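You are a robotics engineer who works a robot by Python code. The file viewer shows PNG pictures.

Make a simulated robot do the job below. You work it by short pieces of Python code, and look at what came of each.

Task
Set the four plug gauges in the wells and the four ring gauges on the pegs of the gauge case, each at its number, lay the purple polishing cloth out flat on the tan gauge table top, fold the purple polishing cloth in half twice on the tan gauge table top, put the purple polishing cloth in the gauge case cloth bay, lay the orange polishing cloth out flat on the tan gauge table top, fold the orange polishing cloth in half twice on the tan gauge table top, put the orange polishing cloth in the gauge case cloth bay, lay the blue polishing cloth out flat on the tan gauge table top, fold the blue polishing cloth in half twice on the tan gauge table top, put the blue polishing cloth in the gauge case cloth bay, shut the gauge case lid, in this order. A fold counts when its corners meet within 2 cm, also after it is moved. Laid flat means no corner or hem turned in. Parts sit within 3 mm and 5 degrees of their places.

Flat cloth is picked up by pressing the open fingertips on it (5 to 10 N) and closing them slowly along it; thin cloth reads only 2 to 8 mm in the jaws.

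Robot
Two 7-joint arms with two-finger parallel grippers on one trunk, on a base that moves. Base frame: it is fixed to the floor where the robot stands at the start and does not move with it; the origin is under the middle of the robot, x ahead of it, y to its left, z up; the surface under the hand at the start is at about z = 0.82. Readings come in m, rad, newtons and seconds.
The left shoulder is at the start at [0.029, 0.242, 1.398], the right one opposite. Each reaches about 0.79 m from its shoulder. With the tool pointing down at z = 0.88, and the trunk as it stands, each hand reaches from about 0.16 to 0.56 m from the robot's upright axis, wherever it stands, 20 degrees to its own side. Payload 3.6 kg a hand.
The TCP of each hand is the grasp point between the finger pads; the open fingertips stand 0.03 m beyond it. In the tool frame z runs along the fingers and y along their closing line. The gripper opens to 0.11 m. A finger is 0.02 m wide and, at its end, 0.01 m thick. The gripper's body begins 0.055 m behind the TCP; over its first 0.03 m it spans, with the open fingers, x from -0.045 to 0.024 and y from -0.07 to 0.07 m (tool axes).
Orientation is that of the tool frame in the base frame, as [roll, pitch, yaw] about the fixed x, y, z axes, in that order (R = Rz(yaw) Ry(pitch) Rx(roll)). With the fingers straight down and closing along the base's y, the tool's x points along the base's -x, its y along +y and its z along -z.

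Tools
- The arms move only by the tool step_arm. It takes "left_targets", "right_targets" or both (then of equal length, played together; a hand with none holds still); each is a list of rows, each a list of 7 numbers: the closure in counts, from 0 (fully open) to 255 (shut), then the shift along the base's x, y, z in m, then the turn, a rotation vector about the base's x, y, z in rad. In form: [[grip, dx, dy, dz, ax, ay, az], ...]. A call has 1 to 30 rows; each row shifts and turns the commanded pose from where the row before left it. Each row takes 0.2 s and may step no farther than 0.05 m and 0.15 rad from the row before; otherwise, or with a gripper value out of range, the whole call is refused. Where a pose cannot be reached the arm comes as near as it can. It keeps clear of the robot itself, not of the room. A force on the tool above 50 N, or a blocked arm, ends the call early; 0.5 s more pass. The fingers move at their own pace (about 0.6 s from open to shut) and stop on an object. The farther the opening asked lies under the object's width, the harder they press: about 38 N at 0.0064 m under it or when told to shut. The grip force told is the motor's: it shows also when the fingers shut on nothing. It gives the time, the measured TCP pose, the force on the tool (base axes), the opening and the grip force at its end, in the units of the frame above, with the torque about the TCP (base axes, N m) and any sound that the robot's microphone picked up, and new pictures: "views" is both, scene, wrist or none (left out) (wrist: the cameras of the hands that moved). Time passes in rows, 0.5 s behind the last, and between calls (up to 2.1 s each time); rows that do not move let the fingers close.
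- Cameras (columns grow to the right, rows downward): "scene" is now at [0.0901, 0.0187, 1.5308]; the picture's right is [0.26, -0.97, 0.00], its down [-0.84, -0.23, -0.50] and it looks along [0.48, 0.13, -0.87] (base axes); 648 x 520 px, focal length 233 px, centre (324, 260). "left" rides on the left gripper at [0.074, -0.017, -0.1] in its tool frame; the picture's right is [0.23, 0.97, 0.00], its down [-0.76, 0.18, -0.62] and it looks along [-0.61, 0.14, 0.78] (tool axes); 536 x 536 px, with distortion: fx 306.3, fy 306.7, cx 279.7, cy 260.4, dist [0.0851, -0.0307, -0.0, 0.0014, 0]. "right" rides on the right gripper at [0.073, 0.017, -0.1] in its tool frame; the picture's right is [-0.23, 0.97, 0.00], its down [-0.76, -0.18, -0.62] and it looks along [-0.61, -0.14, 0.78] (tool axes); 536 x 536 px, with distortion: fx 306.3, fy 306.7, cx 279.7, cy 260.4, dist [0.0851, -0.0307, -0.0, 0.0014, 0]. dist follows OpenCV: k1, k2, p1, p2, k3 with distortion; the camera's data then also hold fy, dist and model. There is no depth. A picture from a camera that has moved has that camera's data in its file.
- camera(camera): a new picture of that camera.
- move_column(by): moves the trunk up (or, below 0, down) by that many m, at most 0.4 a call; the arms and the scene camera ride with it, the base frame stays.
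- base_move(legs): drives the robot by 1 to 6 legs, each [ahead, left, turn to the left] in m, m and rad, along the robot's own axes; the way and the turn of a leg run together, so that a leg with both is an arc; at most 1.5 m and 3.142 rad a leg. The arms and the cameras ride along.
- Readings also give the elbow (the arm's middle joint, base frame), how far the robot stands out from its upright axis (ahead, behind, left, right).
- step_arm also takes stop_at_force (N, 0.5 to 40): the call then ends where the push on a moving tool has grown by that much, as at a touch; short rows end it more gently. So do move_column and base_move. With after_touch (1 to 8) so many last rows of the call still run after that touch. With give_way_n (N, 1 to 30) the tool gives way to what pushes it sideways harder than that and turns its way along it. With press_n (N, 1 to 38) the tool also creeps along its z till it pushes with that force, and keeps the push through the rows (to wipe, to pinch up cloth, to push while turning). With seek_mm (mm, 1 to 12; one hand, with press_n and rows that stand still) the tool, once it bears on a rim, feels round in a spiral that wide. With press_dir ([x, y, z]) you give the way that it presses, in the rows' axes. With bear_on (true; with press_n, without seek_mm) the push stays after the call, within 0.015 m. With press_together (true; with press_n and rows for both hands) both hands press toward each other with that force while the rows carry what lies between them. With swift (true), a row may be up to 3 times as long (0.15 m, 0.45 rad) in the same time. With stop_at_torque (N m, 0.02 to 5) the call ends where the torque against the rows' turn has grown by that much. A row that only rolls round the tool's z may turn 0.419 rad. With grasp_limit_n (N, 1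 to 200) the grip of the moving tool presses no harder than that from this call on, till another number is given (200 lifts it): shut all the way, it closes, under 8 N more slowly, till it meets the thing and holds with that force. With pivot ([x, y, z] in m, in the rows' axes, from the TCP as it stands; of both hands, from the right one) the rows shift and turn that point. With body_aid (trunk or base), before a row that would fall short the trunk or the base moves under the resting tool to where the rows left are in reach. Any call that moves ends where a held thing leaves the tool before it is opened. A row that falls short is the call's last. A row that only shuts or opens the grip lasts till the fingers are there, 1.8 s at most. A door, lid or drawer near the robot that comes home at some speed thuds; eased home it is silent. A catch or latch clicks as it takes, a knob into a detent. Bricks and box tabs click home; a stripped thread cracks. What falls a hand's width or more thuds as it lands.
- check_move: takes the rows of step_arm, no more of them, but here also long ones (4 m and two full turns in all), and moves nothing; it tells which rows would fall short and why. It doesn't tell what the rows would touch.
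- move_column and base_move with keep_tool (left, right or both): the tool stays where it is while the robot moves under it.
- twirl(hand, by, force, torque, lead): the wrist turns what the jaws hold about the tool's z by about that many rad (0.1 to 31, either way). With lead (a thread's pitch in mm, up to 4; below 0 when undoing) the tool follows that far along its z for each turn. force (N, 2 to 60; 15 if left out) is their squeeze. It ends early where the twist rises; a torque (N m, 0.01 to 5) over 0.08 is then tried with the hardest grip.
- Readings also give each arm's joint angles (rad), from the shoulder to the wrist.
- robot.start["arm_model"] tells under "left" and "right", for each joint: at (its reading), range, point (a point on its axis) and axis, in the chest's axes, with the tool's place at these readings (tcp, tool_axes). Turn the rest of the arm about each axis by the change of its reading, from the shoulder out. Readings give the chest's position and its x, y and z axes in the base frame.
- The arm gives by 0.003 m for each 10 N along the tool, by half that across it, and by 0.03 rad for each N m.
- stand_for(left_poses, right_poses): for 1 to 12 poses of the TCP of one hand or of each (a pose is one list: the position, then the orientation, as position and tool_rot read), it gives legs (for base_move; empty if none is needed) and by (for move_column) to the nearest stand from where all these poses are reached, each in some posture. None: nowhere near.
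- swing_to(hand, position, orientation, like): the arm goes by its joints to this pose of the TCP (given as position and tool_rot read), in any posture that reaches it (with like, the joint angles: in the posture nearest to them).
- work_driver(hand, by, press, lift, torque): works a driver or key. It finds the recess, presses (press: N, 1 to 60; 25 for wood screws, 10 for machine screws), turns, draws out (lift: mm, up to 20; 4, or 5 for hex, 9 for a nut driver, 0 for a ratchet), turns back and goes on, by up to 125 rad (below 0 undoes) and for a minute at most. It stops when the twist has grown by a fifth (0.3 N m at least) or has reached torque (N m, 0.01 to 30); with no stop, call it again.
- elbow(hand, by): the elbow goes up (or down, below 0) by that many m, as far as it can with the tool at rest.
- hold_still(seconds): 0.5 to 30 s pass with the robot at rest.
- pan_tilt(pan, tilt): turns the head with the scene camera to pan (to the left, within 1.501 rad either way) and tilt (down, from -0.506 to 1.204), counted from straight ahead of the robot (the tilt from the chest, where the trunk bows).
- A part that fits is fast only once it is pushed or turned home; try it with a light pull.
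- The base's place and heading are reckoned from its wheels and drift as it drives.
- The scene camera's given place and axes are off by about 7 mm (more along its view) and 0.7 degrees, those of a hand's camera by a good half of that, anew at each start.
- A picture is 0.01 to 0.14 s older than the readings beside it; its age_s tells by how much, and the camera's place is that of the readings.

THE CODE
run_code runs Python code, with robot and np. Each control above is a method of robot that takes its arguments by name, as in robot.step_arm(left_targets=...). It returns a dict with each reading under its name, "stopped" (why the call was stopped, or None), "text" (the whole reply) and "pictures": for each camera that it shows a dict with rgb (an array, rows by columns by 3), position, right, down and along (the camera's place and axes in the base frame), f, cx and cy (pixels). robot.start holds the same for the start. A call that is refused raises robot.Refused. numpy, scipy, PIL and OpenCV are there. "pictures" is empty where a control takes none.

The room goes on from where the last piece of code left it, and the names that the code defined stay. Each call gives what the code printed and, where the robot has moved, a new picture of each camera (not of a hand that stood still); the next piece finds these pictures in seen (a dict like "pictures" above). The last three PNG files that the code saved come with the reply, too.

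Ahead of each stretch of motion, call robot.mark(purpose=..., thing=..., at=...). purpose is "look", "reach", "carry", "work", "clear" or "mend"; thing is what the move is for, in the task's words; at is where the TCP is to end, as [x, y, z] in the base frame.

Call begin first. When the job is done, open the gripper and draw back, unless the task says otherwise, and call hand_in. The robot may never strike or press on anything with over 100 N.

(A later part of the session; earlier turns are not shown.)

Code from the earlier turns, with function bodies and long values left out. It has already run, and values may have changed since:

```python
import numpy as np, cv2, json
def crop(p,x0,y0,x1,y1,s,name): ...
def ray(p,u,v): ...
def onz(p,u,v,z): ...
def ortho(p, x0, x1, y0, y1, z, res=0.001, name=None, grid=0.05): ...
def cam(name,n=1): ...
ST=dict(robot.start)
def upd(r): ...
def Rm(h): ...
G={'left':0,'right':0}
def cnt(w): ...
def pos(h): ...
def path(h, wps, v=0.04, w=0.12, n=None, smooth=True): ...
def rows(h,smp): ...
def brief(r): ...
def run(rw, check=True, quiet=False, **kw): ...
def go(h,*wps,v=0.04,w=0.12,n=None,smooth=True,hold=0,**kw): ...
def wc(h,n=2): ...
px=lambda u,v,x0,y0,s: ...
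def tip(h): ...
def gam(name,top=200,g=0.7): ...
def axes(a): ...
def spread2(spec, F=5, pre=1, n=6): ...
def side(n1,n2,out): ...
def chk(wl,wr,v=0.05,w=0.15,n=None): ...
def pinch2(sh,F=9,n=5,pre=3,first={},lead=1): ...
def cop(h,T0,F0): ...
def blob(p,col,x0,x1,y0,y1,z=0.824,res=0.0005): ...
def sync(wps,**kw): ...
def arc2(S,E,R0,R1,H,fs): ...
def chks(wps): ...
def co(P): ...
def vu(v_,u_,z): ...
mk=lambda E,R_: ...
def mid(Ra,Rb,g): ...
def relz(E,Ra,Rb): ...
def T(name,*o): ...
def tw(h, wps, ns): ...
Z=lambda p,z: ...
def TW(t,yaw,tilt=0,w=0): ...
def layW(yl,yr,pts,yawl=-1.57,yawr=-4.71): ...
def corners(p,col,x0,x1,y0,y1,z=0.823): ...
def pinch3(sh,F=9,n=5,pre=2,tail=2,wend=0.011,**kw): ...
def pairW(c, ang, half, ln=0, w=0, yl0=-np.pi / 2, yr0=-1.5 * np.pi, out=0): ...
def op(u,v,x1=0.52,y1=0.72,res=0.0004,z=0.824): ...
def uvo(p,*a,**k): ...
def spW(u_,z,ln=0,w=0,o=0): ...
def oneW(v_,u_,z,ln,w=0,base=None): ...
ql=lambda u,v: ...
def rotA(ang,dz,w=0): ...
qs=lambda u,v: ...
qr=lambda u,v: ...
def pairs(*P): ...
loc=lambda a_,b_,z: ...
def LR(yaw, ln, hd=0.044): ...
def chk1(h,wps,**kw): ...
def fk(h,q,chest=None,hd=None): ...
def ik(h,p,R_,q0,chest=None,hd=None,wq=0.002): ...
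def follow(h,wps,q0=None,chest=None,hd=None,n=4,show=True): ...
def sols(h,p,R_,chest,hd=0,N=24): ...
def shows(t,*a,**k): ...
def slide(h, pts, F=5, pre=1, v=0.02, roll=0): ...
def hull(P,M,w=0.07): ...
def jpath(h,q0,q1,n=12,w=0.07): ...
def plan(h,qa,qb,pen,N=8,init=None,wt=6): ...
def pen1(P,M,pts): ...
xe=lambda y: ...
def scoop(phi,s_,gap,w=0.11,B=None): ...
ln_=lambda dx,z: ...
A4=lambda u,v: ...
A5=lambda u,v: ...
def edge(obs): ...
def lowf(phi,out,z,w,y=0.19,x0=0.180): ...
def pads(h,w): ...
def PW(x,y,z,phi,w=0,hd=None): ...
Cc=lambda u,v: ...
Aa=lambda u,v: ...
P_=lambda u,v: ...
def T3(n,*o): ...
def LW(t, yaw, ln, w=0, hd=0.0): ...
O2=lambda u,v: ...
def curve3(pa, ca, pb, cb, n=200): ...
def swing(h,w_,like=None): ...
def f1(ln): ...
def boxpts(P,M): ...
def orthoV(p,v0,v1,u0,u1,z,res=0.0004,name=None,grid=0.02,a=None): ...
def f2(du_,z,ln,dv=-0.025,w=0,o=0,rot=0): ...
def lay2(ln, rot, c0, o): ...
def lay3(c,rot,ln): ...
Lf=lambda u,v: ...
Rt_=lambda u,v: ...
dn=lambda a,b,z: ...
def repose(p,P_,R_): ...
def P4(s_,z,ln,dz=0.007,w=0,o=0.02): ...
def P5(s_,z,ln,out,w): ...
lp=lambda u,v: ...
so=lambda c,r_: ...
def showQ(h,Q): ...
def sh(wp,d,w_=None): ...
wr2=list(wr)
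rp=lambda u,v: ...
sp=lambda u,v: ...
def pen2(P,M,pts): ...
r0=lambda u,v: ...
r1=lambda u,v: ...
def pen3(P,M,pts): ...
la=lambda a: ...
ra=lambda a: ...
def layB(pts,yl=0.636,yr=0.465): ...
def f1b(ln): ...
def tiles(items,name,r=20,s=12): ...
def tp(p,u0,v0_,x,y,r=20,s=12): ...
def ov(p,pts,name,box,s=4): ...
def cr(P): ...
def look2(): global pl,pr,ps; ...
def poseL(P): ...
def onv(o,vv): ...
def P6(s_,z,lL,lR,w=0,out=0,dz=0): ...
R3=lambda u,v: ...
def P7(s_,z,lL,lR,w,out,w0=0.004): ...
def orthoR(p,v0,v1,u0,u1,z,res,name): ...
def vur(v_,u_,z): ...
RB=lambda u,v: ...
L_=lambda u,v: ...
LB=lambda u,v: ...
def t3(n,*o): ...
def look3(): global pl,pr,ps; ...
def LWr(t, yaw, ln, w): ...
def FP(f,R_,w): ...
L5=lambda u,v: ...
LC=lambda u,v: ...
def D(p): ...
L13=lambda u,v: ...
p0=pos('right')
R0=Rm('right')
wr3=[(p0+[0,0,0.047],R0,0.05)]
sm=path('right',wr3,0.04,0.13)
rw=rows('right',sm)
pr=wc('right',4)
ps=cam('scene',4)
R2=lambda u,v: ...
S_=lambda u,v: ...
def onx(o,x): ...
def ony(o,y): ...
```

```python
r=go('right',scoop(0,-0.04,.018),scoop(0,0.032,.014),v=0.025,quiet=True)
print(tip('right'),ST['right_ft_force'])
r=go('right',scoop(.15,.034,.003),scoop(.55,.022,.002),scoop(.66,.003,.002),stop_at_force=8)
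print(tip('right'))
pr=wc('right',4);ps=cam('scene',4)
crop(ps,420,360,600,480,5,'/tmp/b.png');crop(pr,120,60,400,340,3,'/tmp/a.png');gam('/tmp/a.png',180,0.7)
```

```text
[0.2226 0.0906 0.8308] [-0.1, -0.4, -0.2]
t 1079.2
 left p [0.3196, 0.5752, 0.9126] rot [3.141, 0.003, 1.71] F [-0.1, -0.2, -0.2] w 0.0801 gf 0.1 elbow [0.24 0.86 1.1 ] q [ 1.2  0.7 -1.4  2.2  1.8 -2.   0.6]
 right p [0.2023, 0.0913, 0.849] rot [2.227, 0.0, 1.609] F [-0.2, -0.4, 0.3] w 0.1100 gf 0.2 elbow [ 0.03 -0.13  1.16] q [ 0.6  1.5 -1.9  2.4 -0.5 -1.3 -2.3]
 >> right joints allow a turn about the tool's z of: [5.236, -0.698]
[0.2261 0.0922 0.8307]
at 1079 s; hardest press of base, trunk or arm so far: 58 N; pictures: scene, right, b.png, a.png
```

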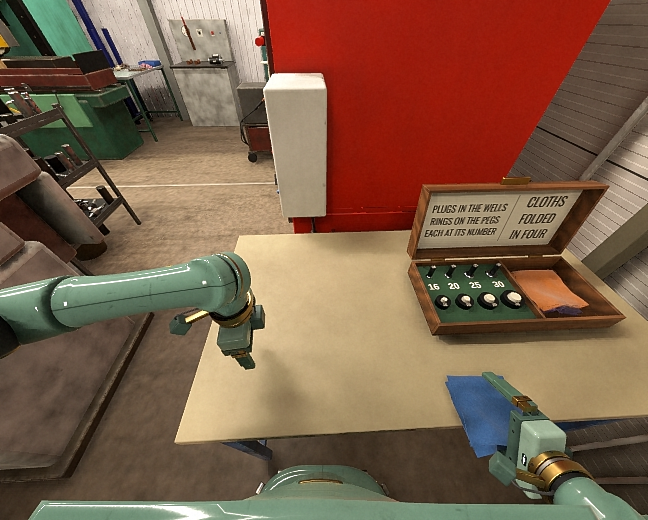

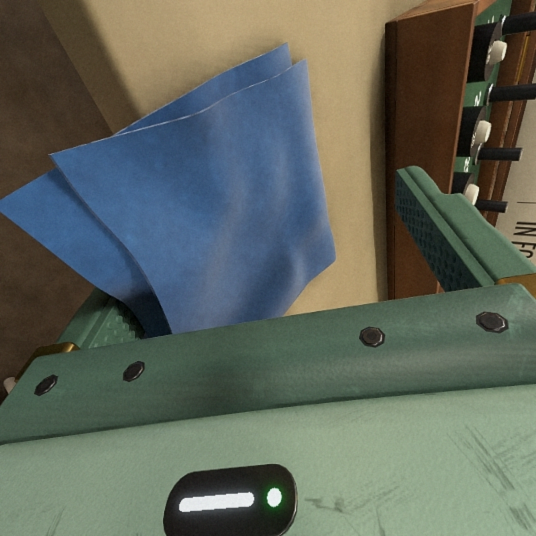

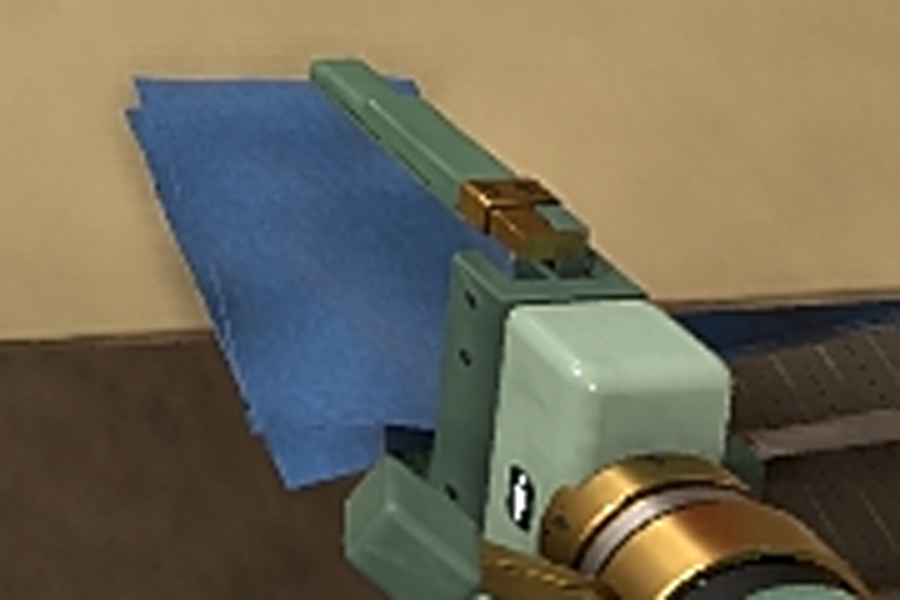

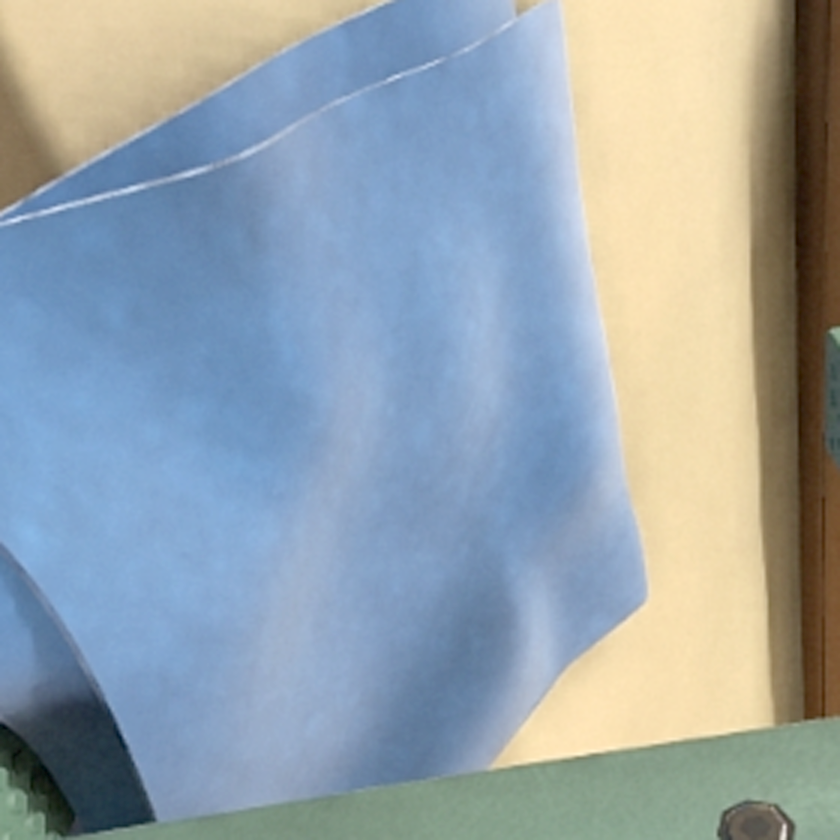

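```python
crop(pr,0,90,200,350,4,'/tmp/a.png');gam('/tmp/a.png',180,0.7)
a_=T3('A',(pr,-1,206),S_(287,491));d_=T3('D',(pr,49,153),S_(252,432));print(np.linalg.norm(a_-d_))
print(onz(pr,287,42,0.825),onz(pr,306,58,0.825),onz(pr,335,260,0.825))
```

```text
A [0.1441 0.1339 0.7878] [0.0003, 0.0003]
D [0.1611 0.1458 0.802 ] [0.0013, 0.0013]
0.025208883712294274
[0.2619 0.1558 0.825 ] [0.2744 0.1478 0.825 ] [0.2785 0.0251 0.825 ]
at 1079 s; hardest press of base, trunk or arm so far: 58 N; pictures: a.png
```

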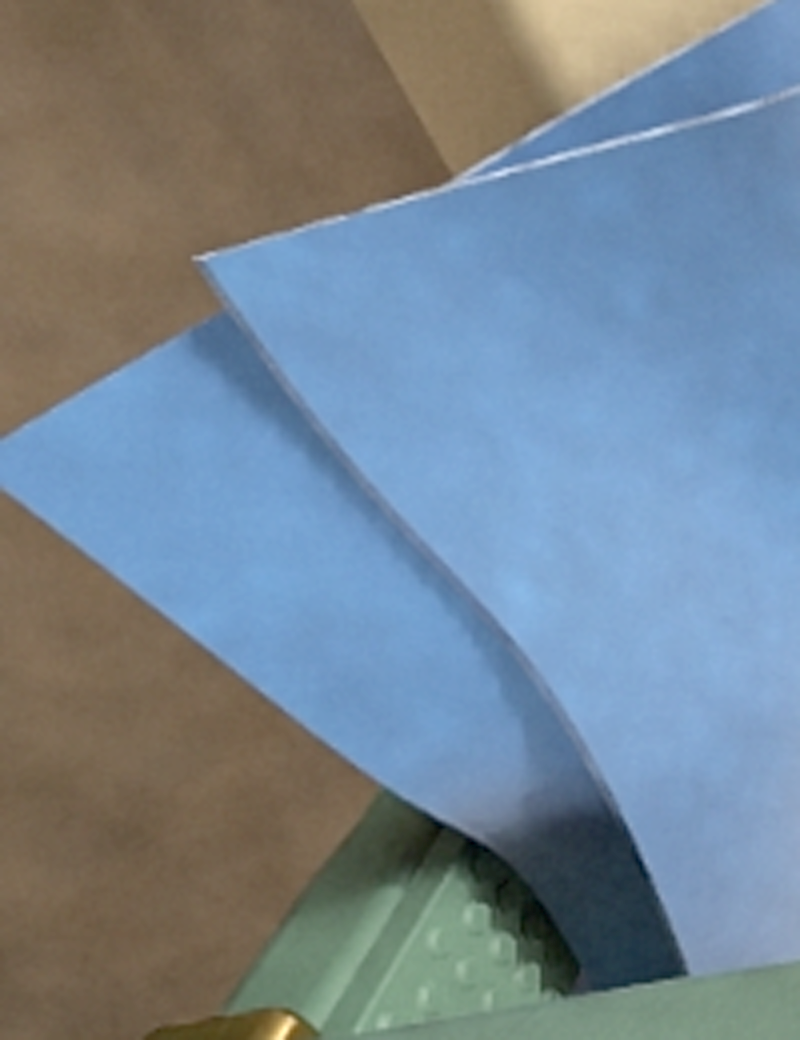

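```python
lf=lambda phi,out,z,w: lowf(phi,out,z,w,0.090,0.191)
r=go('right',lf(0.6,.004,.793,.105),lf(0.1,.004,.817,.06),v=0.015,w=0.1,stop_at_force=8)
print(tip('right'))
pr=wc('right',4);ps=cam('scene',4)
crop(ps,420,360,600,480,5,'/tmp/b.png');crop(pr,100,40,400,340,3,'/tmp/a.png');gam('/tmp/a.png',180,0.7)
```

```text
t 1080.3
 left p [0.3197, 0.5747, 0.9128] rot [3.14, 0.003, 1.71] F [-0.2, -0.1, 0.3] w 0.0801 gf 0.0 elbow [0.24 0.86 1.1 ] q [ 1.2  0.7 -1.4  2.2  1.8 -2.   0.6]
 right p [0.1961, 0.0892, 0.8488] rot [2.213, -0.002, 1.609] F [-3.9, -0.5, -8.6] w 0.1004 gf 4.7 elbow [ 0.03 -0.13  1.16] q [ 0.5  1.5 -1.9  2.4 -0.6 -1.3 -2.3]
 >> right joints allow a turn about the tool's z of: [5.236, -0.698]
 >> stopped in row 2 (right hand): the force on the tool changed by as much as was asked; the commanded pose now lies on the row's line, as far along as the tool got
[0.2201 0.0902 0.8308]
at 1080 s; hardest press of base, trunk or arm so far: 58 N; pictures: scene, right, b.png, a.png
```

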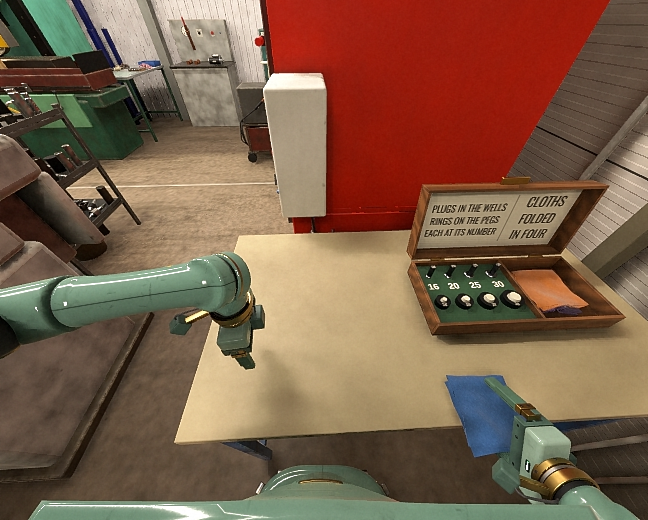

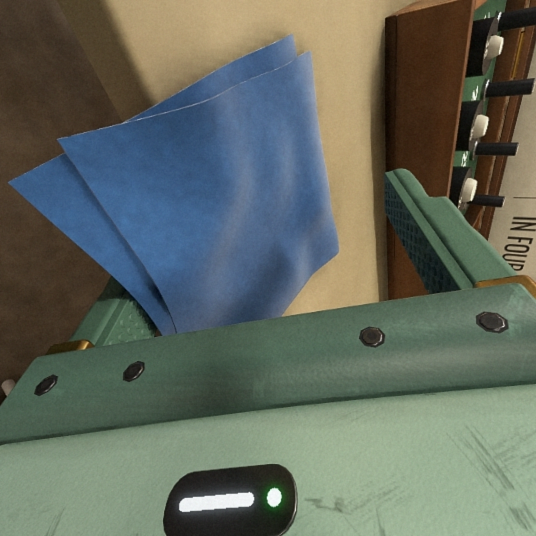

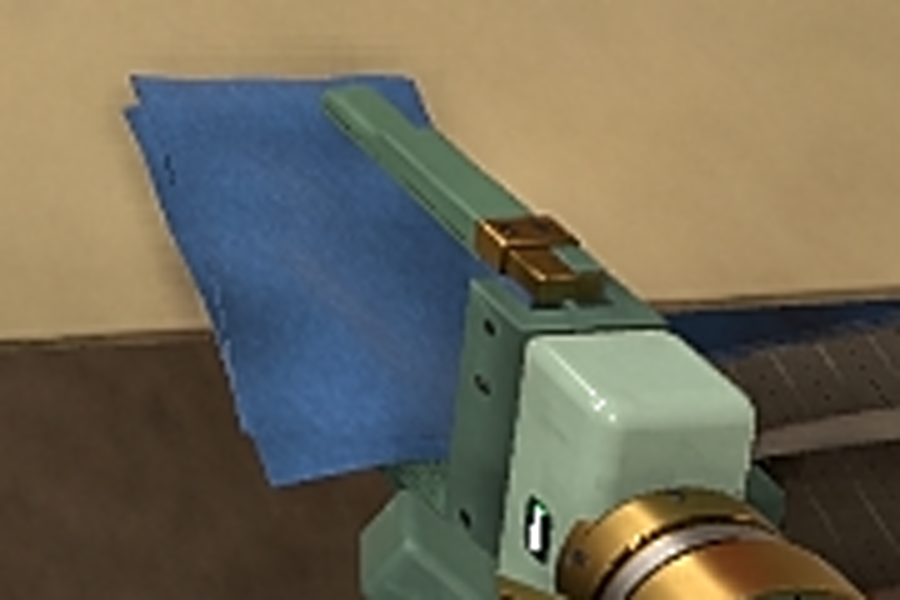

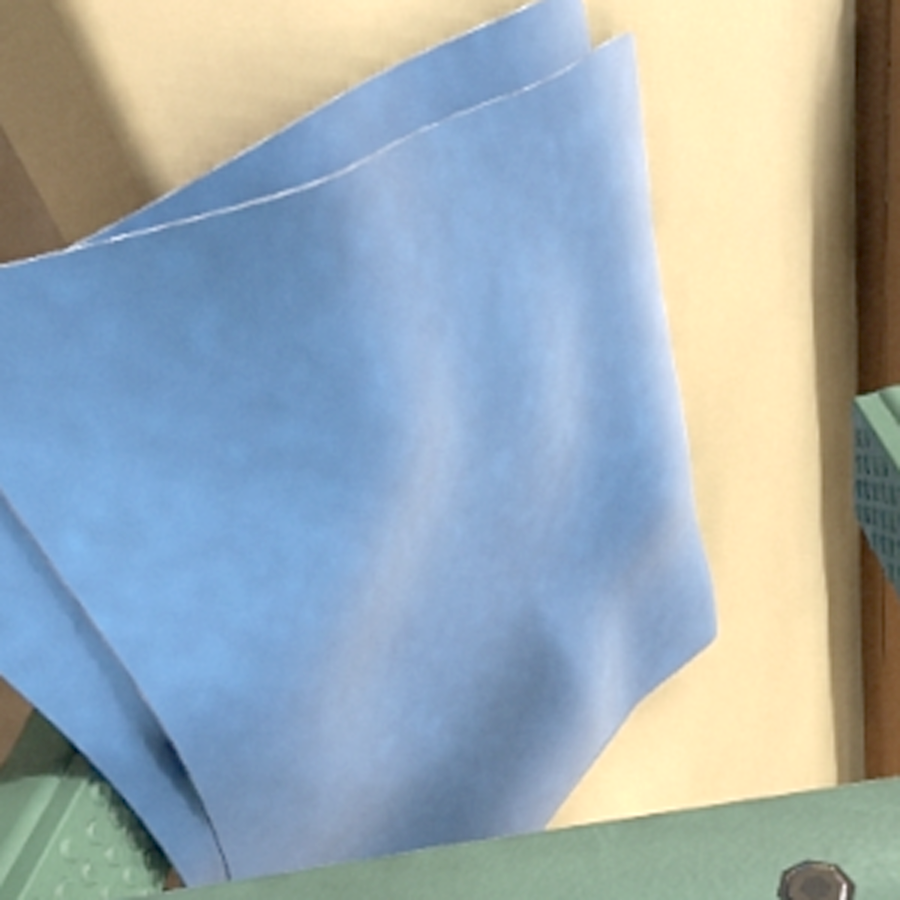

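```python
G['right']=cnt(0.1004)
lf=lambda phi,out,z,w: lowf(phi,out,z,w,0.090,0.188)
r=go('right',lf(0.64,.006,.7895,.1004),v=0.006,quiet=True);print(ST['right_ft_force'],ST['right_width'])
r=go('right',lf(0.58,.005,.796,.098),lf(0.1,.004,.817,.06),v=0.012,w=0.08)
print(tip('right'))
pr=wc('right',4);ps=cam('scene',4)
crop(ps,420,360,600,480,5,'/tmp/b.png');crop(pr,100,40,400,340,3,'/tmp/a.png');gam('/tmp/a.png',180,0.7)
```

```text
[0.0, -0.2, 0.1] 0.0991
t 1083.5
 left p [0.3196, 0.5752, 0.9126] rot [3.141, 0.003, 1.71] F [-0.3, 0.2, 0.0] w 0.0801 gf 0.1 elbow [0.24 0.86 1.1 ] q [ 1.2  0.7 -1.4  2.2  1.8 -2.   0.6]
 right p [0.1563, 0.0889, 0.8495] rot [1.676, 0.005, 1.609] F [0.0, -0.4, 0.0] w 0.0593 gf 0.1 elbow [ 0.02 -0.1   1.08] q [ 0.2  1.2 -1.9  2.1 -0.9 -2.  -1.7]
 >> right joints allow a turn about the tool's z of: [4.712, -1.571]
[0.1861 0.09   0.8463]
at 1084 s; hardest press of base, trunk or arm so far: 58 N; pictures: scene, right, b.png, a.png
```

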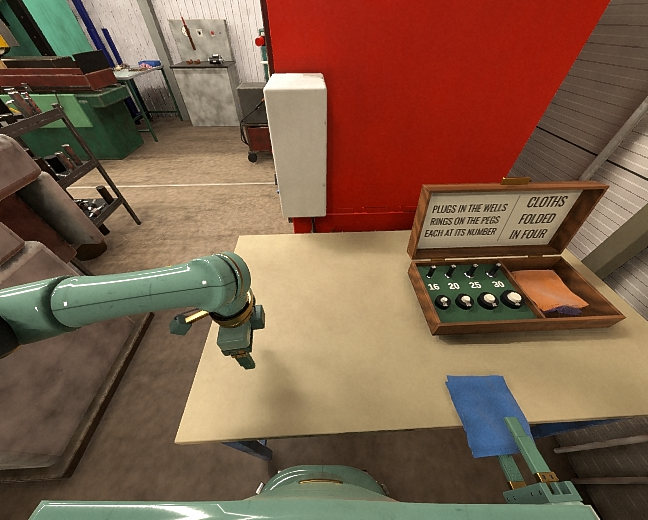

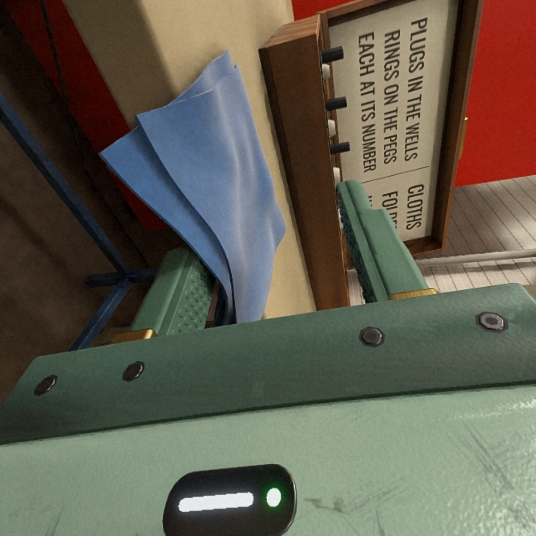

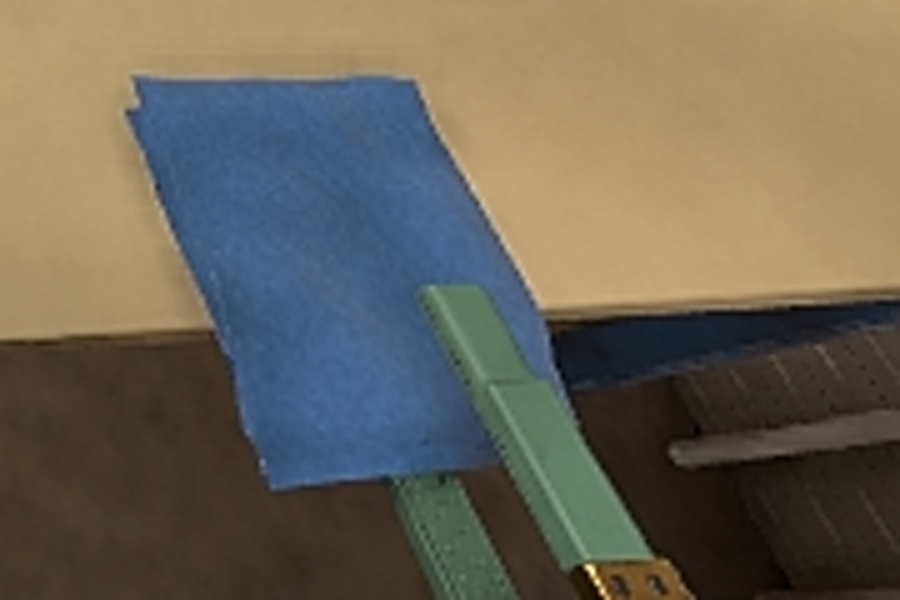

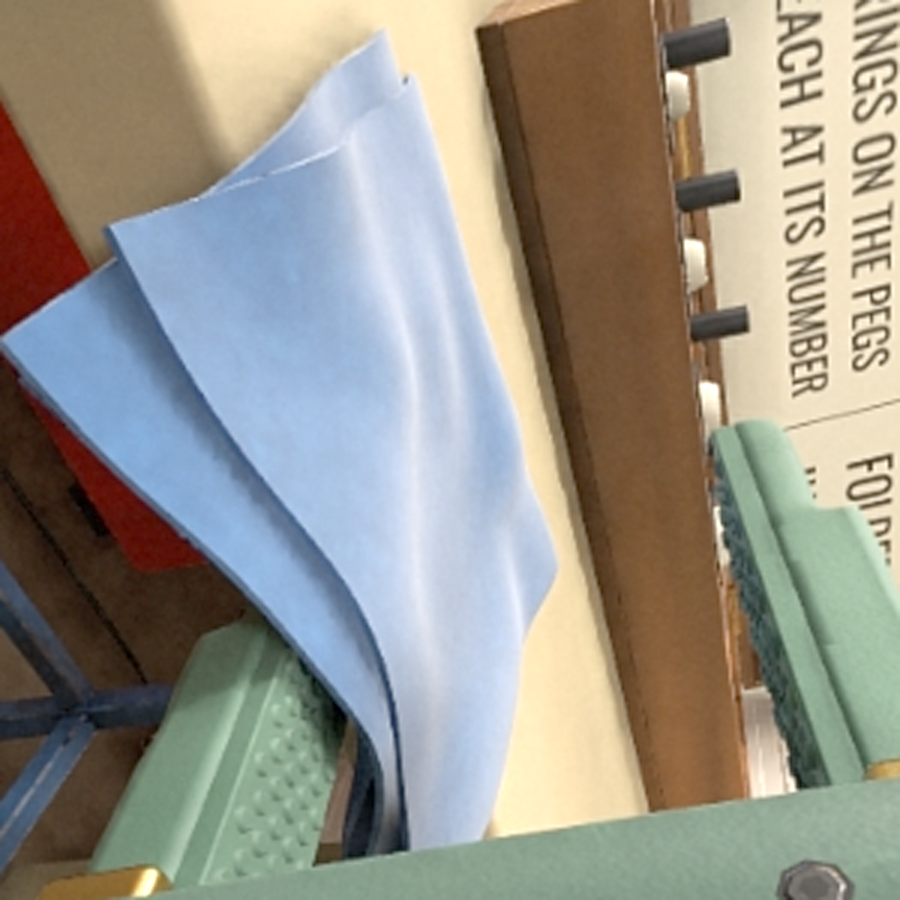

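```python
wps=[lf(0.1,.005,.818,.035),lf(0.1,.005,.8195,.014)]
r=sync({'right':tw('right',wps,(2,3))},quiet=True)
r=go('right',(lf(0.1,.005,.8195,.005)[0],None,0.0),n=2,hold=1)
print(tip('right'))
pr=wc('right',4);ps=cam('scene',4)
crop(ps,420,360,600,480,5,'/tmp/b.png');crop(pr,140,20,400,340,3,'/tmp/a.png');gam('/tmp/a.png',180,0.7)
```

```text
t 1085.5
 left p [0.3196, 0.5752, 0.9127] rot [3.141, 0.003, 1.71] F [0.0, 0.3, 0.1] w 0.0801 gf 0.1 elbow [0.24 0.86 1.1 ] q [ 1.2  0.7 -1.4  2.2  1.8 -2.   0.6]
 right p [0.153, 0.0887, 0.8253] rot [1.664, -0.002, 1.609] F [0.1, -0.7, 0.7] w 0.0042 gf 38.3 elbow [ 0.02 -0.1   1.06] q [ 0.2  1.2 -1.8  2.  -0.9 -2.1 -1.6]
 >> right joints allow a turn about the tool's z of: [4.712, -1.745]
[0.1828 0.0898 0.8225]
at 1086 s; hardest press of base, trunk or arm so far: 58 N; pictures: scene, right, b.png, a.png
```

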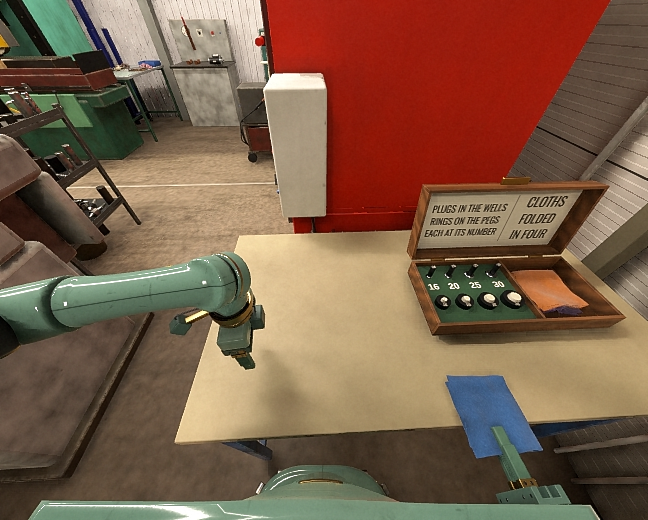

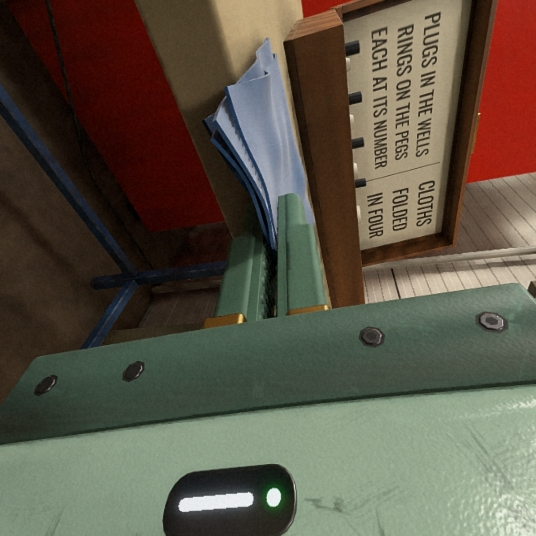

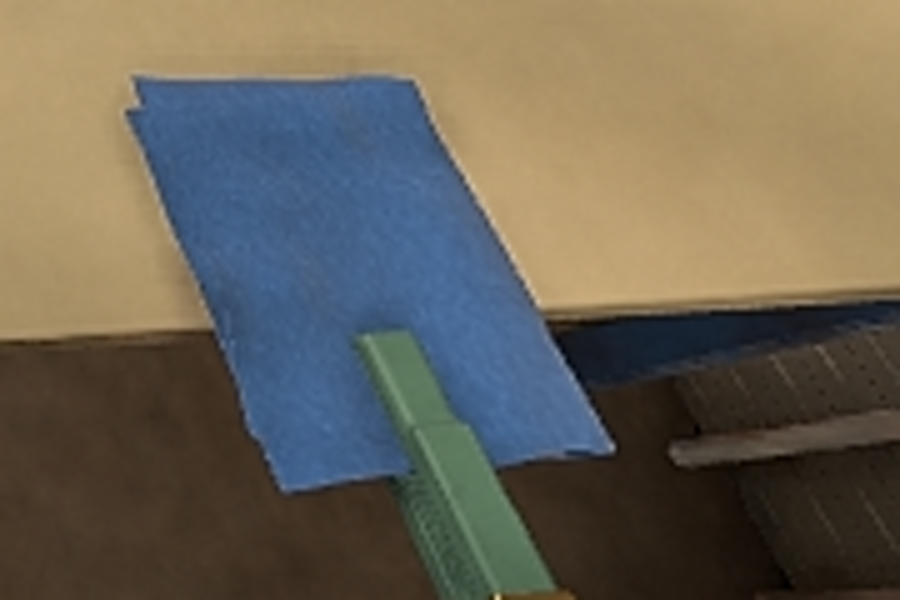

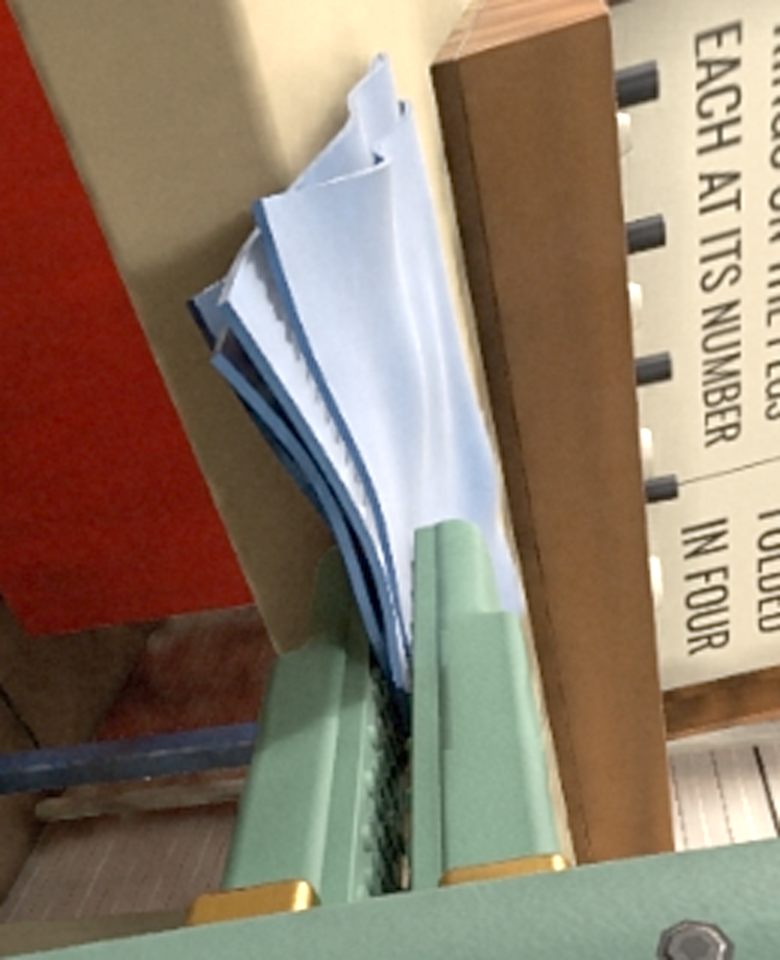

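```python
R2=lambda u,v:(pr,*px(u,v,140,20,3));S_=lambda u,v:(ps,*px(u,v,420,360,5))
a_=T3('A',R2(222,300),S_(283,492));d_=T3('D',R2(258,201),S_(252,432));print(np.linalg.norm(a_-d_))
crop(ps,455,430,505,470,18,'/tmp/b.png');gam('/tmp/b.png',160,0.7)
crop(pr,190,70,270,170,10,'/tmp/a.png');gam('/tmp/a.png',200,0.7)
print(pr['position'])
```

```text
A [0.1415 0.1472 0.8194] [0.0039, 0.0039]
D [0.1583 0.1519 0.8207] [0.0035, 0.0035]
0.01754813730824271
[0.0523 0.1586 0.8523]
at 1086 s; hardest press of base, trunk or arm so far: 58 N; pictures: b.png, a.png
```

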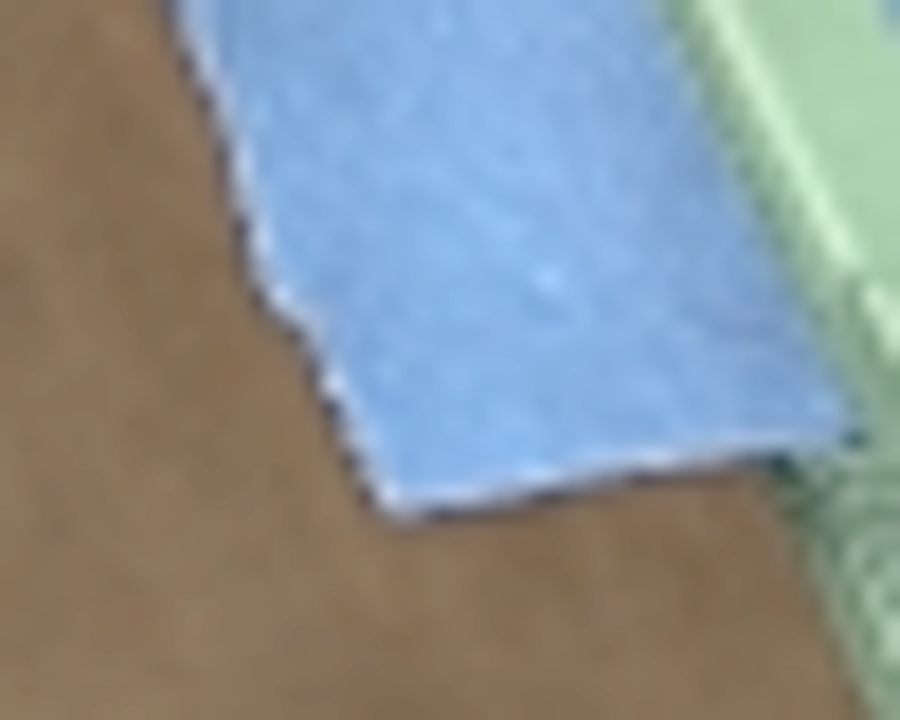

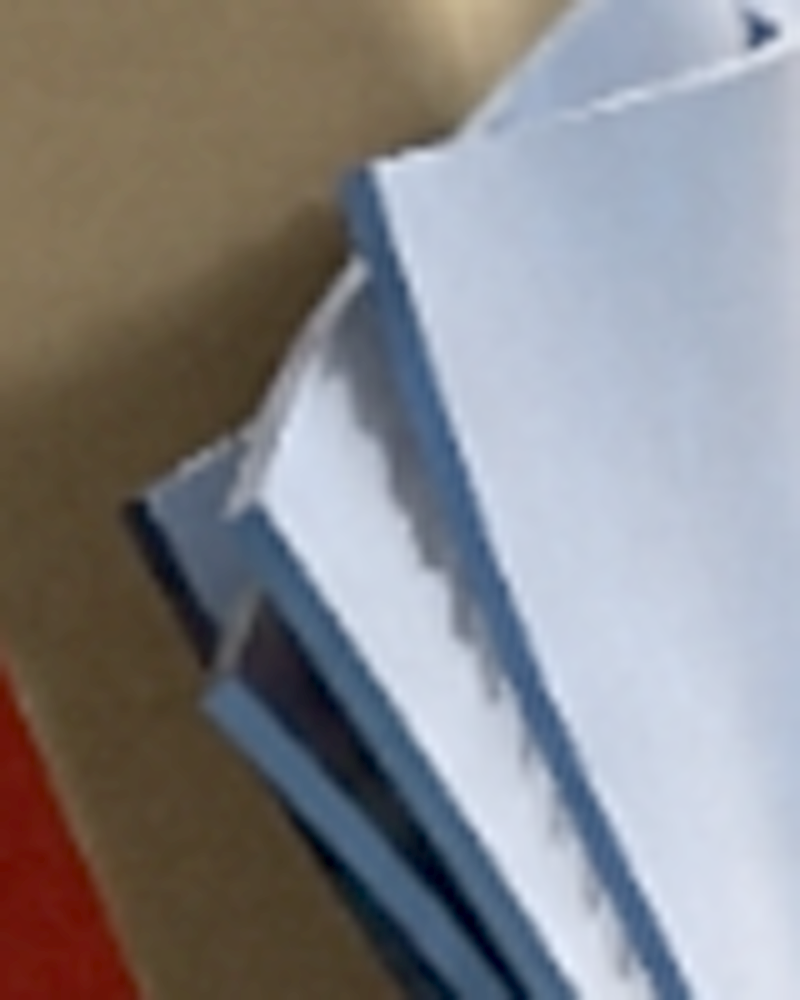

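```python
wps=[PW(0.192,0.09,0.86,.22),PW(0.23,0.087,0.91,.25),PW(0.285,0.04,0.965,.3),PW(0.355,-0.07,1.02,.45)]
sm=path('right',wps,0.022,0.1);c=robot.check_move(right_targets=rows('right',sm))['text'];print(len(sm),c)
if 'every' in c:
    robot.mark(purpose='carry',thing='blue polishing cloth',at=[0.375,-0.147,1.033])
    r=go('right',*wps,v=0.022,w=0.1)
    ps=cam('scene',2);crop(ps,440,220,648,420,4,'/tmp/b.png')
```

```text
18 every row is in reach
t 1089.5
 left p [0.3197, 0.5751, 0.9126] rot [3.141, 0.003, 1.71] F [-0.2, 0.1, 0.1] w 0.0801 gf 0.0 elbow [0.24 0.86 1.1 ] q [ 1.2  0.7 -1.4  2.2  1.8 -2.   0.6]
 right p [0.3282, -0.0712, 1.0327] rot [2.021, -0.002, 1.606] F [-0.1, -0.4, -0.4] w 0.0042 gf 37.3 elbow [-0.04 -0.1   1.32] q [ 0.6  2.1 -1.3  2.3 -0.9 -0.5 -1.9]
 >> right joints allow a turn about the tool's z of: [6.283, -1.92]
at 1090 s; hardest press of base, trunk or arm so far: 58 N; pictures: scene, right, b.png
```

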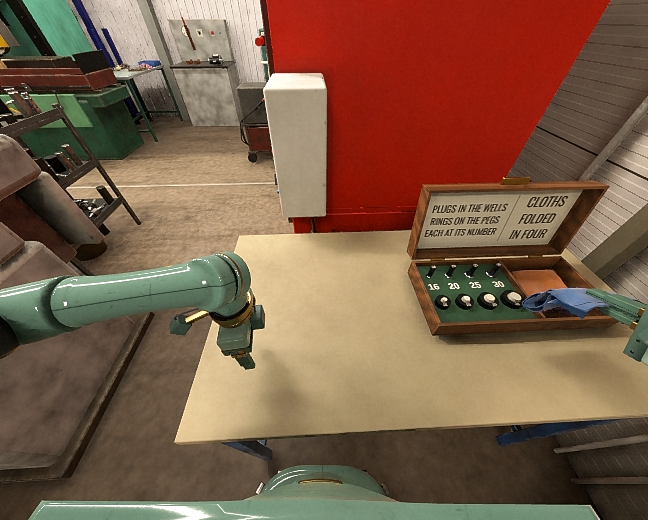

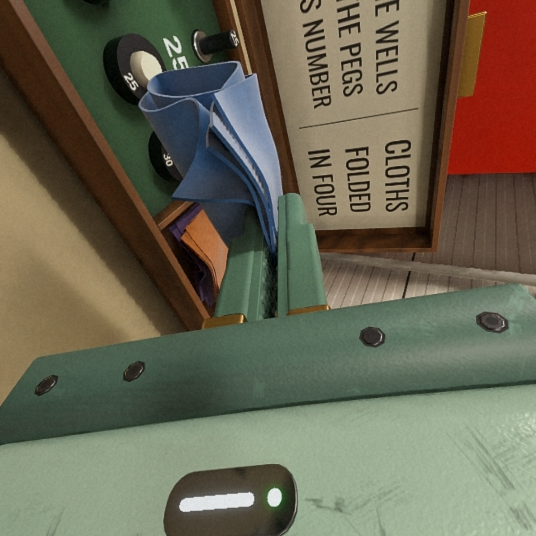

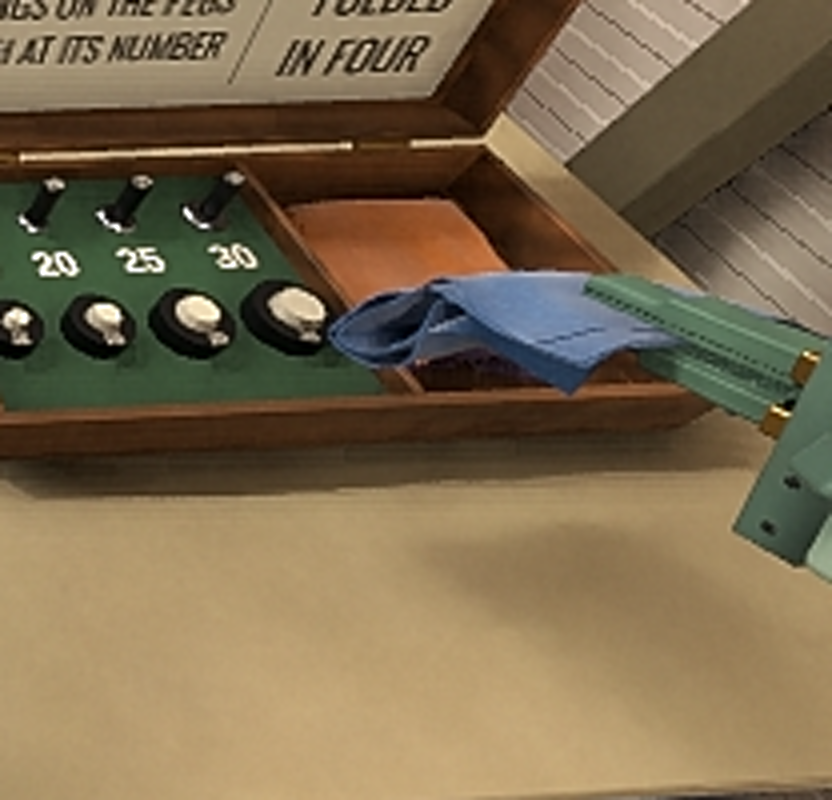

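```python
x0,y0,h0=ST['robot x, y, heading']
r=upd(robot.base_move(legs=[[0,float(0.36-y0),0],[float(-0.002-x0),-0.01,0]]));brief(r);print(ST['robot x, y, heading'],ST['stands out'],tip('right'))
pr=wc('right',3);ps=cam('scene',4)
crop(ps,440,220,648,420,4,'/tmp/b.png')
ortho(ps,0.36,0.62,-0.32,-0.08,0.845,0.0003,'/tmp/a.png',0.02)
```

```text
t 1091.9
 left p [0.367, 0.4979, 0.9128] rot [3.14, 0.004, 1.707] F [-0.2, 0.5, -0.4] w 0.0801 gf 0.1 elbow [0.29 0.78 1.1 ] q [ 1.2  0.7 -1.4  2.2  1.8 -2.   0.6]
 right p [0.3731, -0.1481, 1.0328] rot [2.025, -0.002, 1.604] F [-0.3, -0.6, -0.1] w 0.0042 gf 37.9 elbow [ 0.   -0.18  1.33] q [ 0.6  2.1 -1.3  2.3 -0.9 -0.5 -1.9]
[-0.0026, 0.3444, -0.007] [0.42, 0.3, 0.5, 0.59] [ 0.4    -0.1472  1.0196]
at 1092 s; hardest press of base, trunk or arm so far: 58 N; pictures: scene, right, left, b.png, a.png
```

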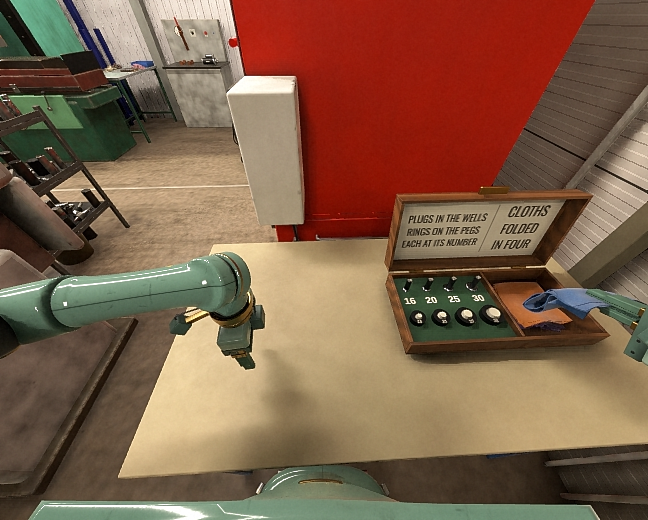

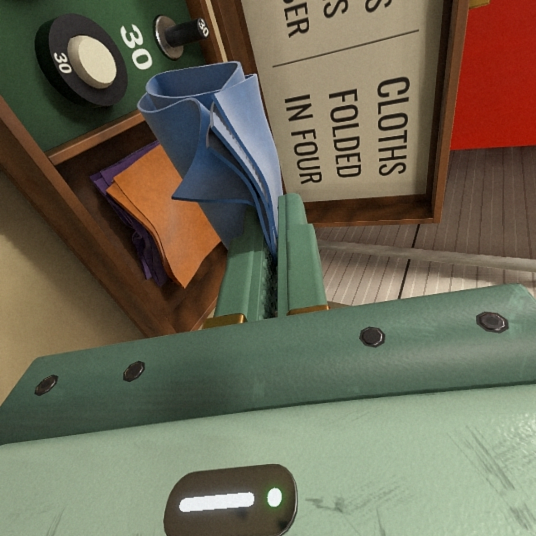

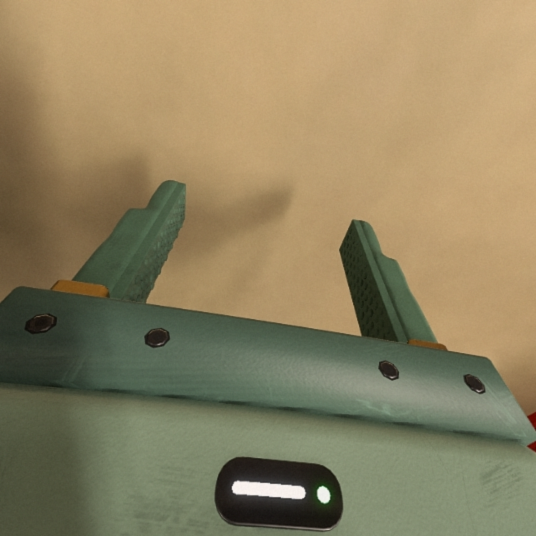

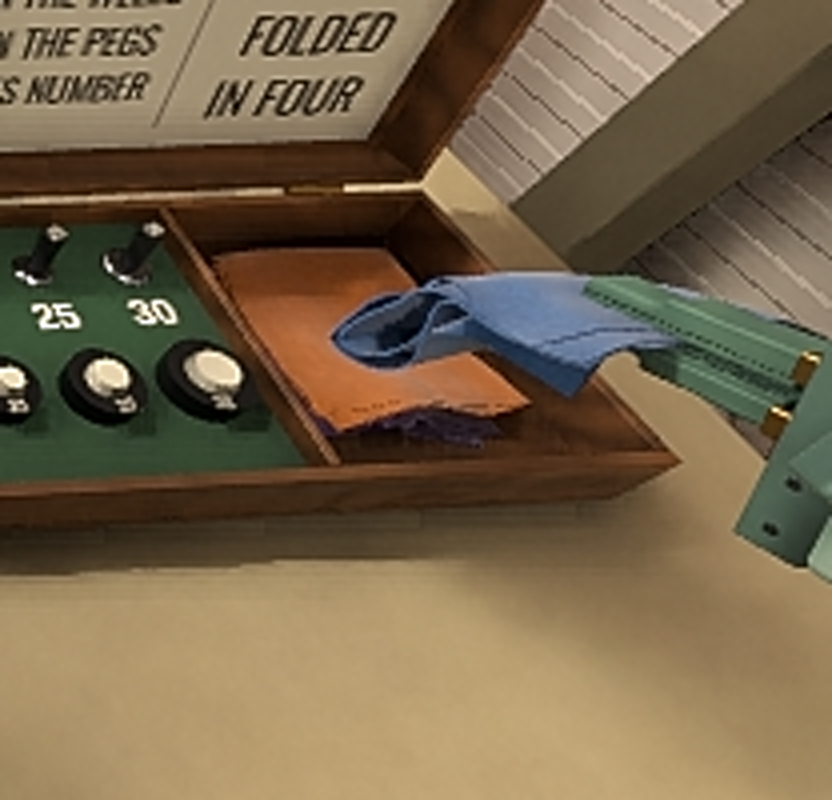

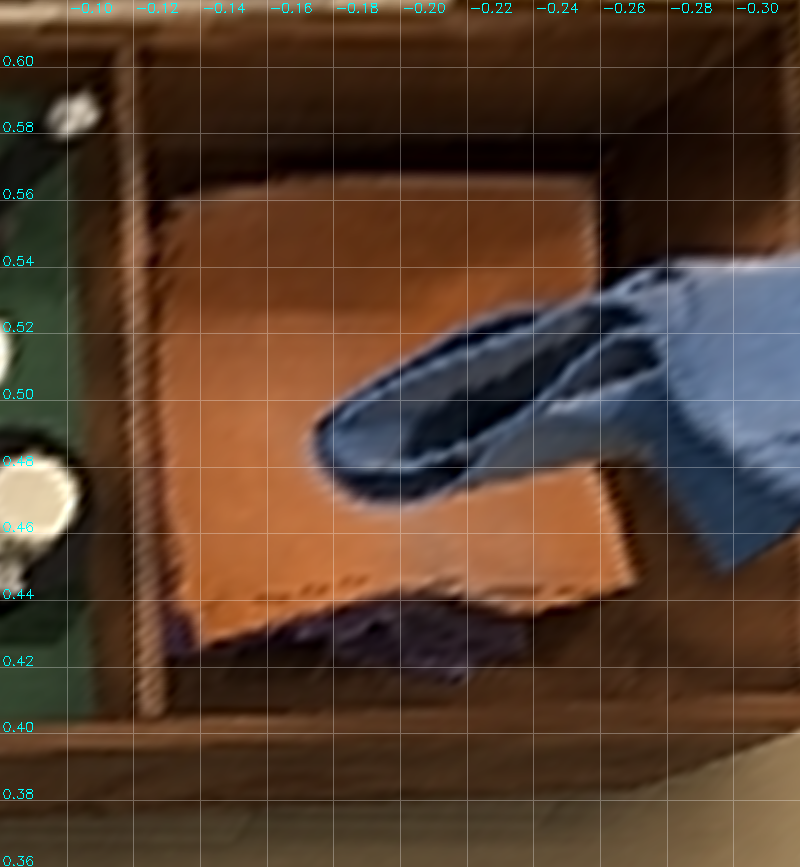

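```python
ortho(pr,0.36,0.62,-0.32,-0.08,0.845,0.0003,'/tmp/a.png',0.02);gam('/tmp/a.png',200,0.7)
ortho(pr,0.36,0.62,-0.32,-0.08,0.869,0.0003,'/tmp/b.png',0.02);gam('/tmp/b.png',200,0.7)
S_=lambda u,v:(ps,*px(u,v,440,220,4))
T3('orange corner',(pr,106,192),S_(333,438));T3('orange lip',(pr,184,288),S_(530,402))
T3('blue tip apex',(pr,139,101),S_(330,340));T3('blue A',(pr,172,197),S_(574,395))
crop(pr,80,40,300,300,4,'/tmp/c.png');gam('/tmp/c.png',200,0.7)
```

```text
orange corner [ 0.4386 -0.1582  0.8208] [0.0038, 0.0038]
orange lip [ 0.4512 -0.2804  0.8378] [0.0019, 0.0019]
blue tip apex [ 0.4383 -0.0954  0.9205] [0.0027, 0.0027]
blue A [ 0.3682 -0.121   0.9907] [0.0017, 0.0017]
at 1092 s; hardest press of base, trunk or arm so far: 58 N; pictures: a.png, b.png, c.png
```

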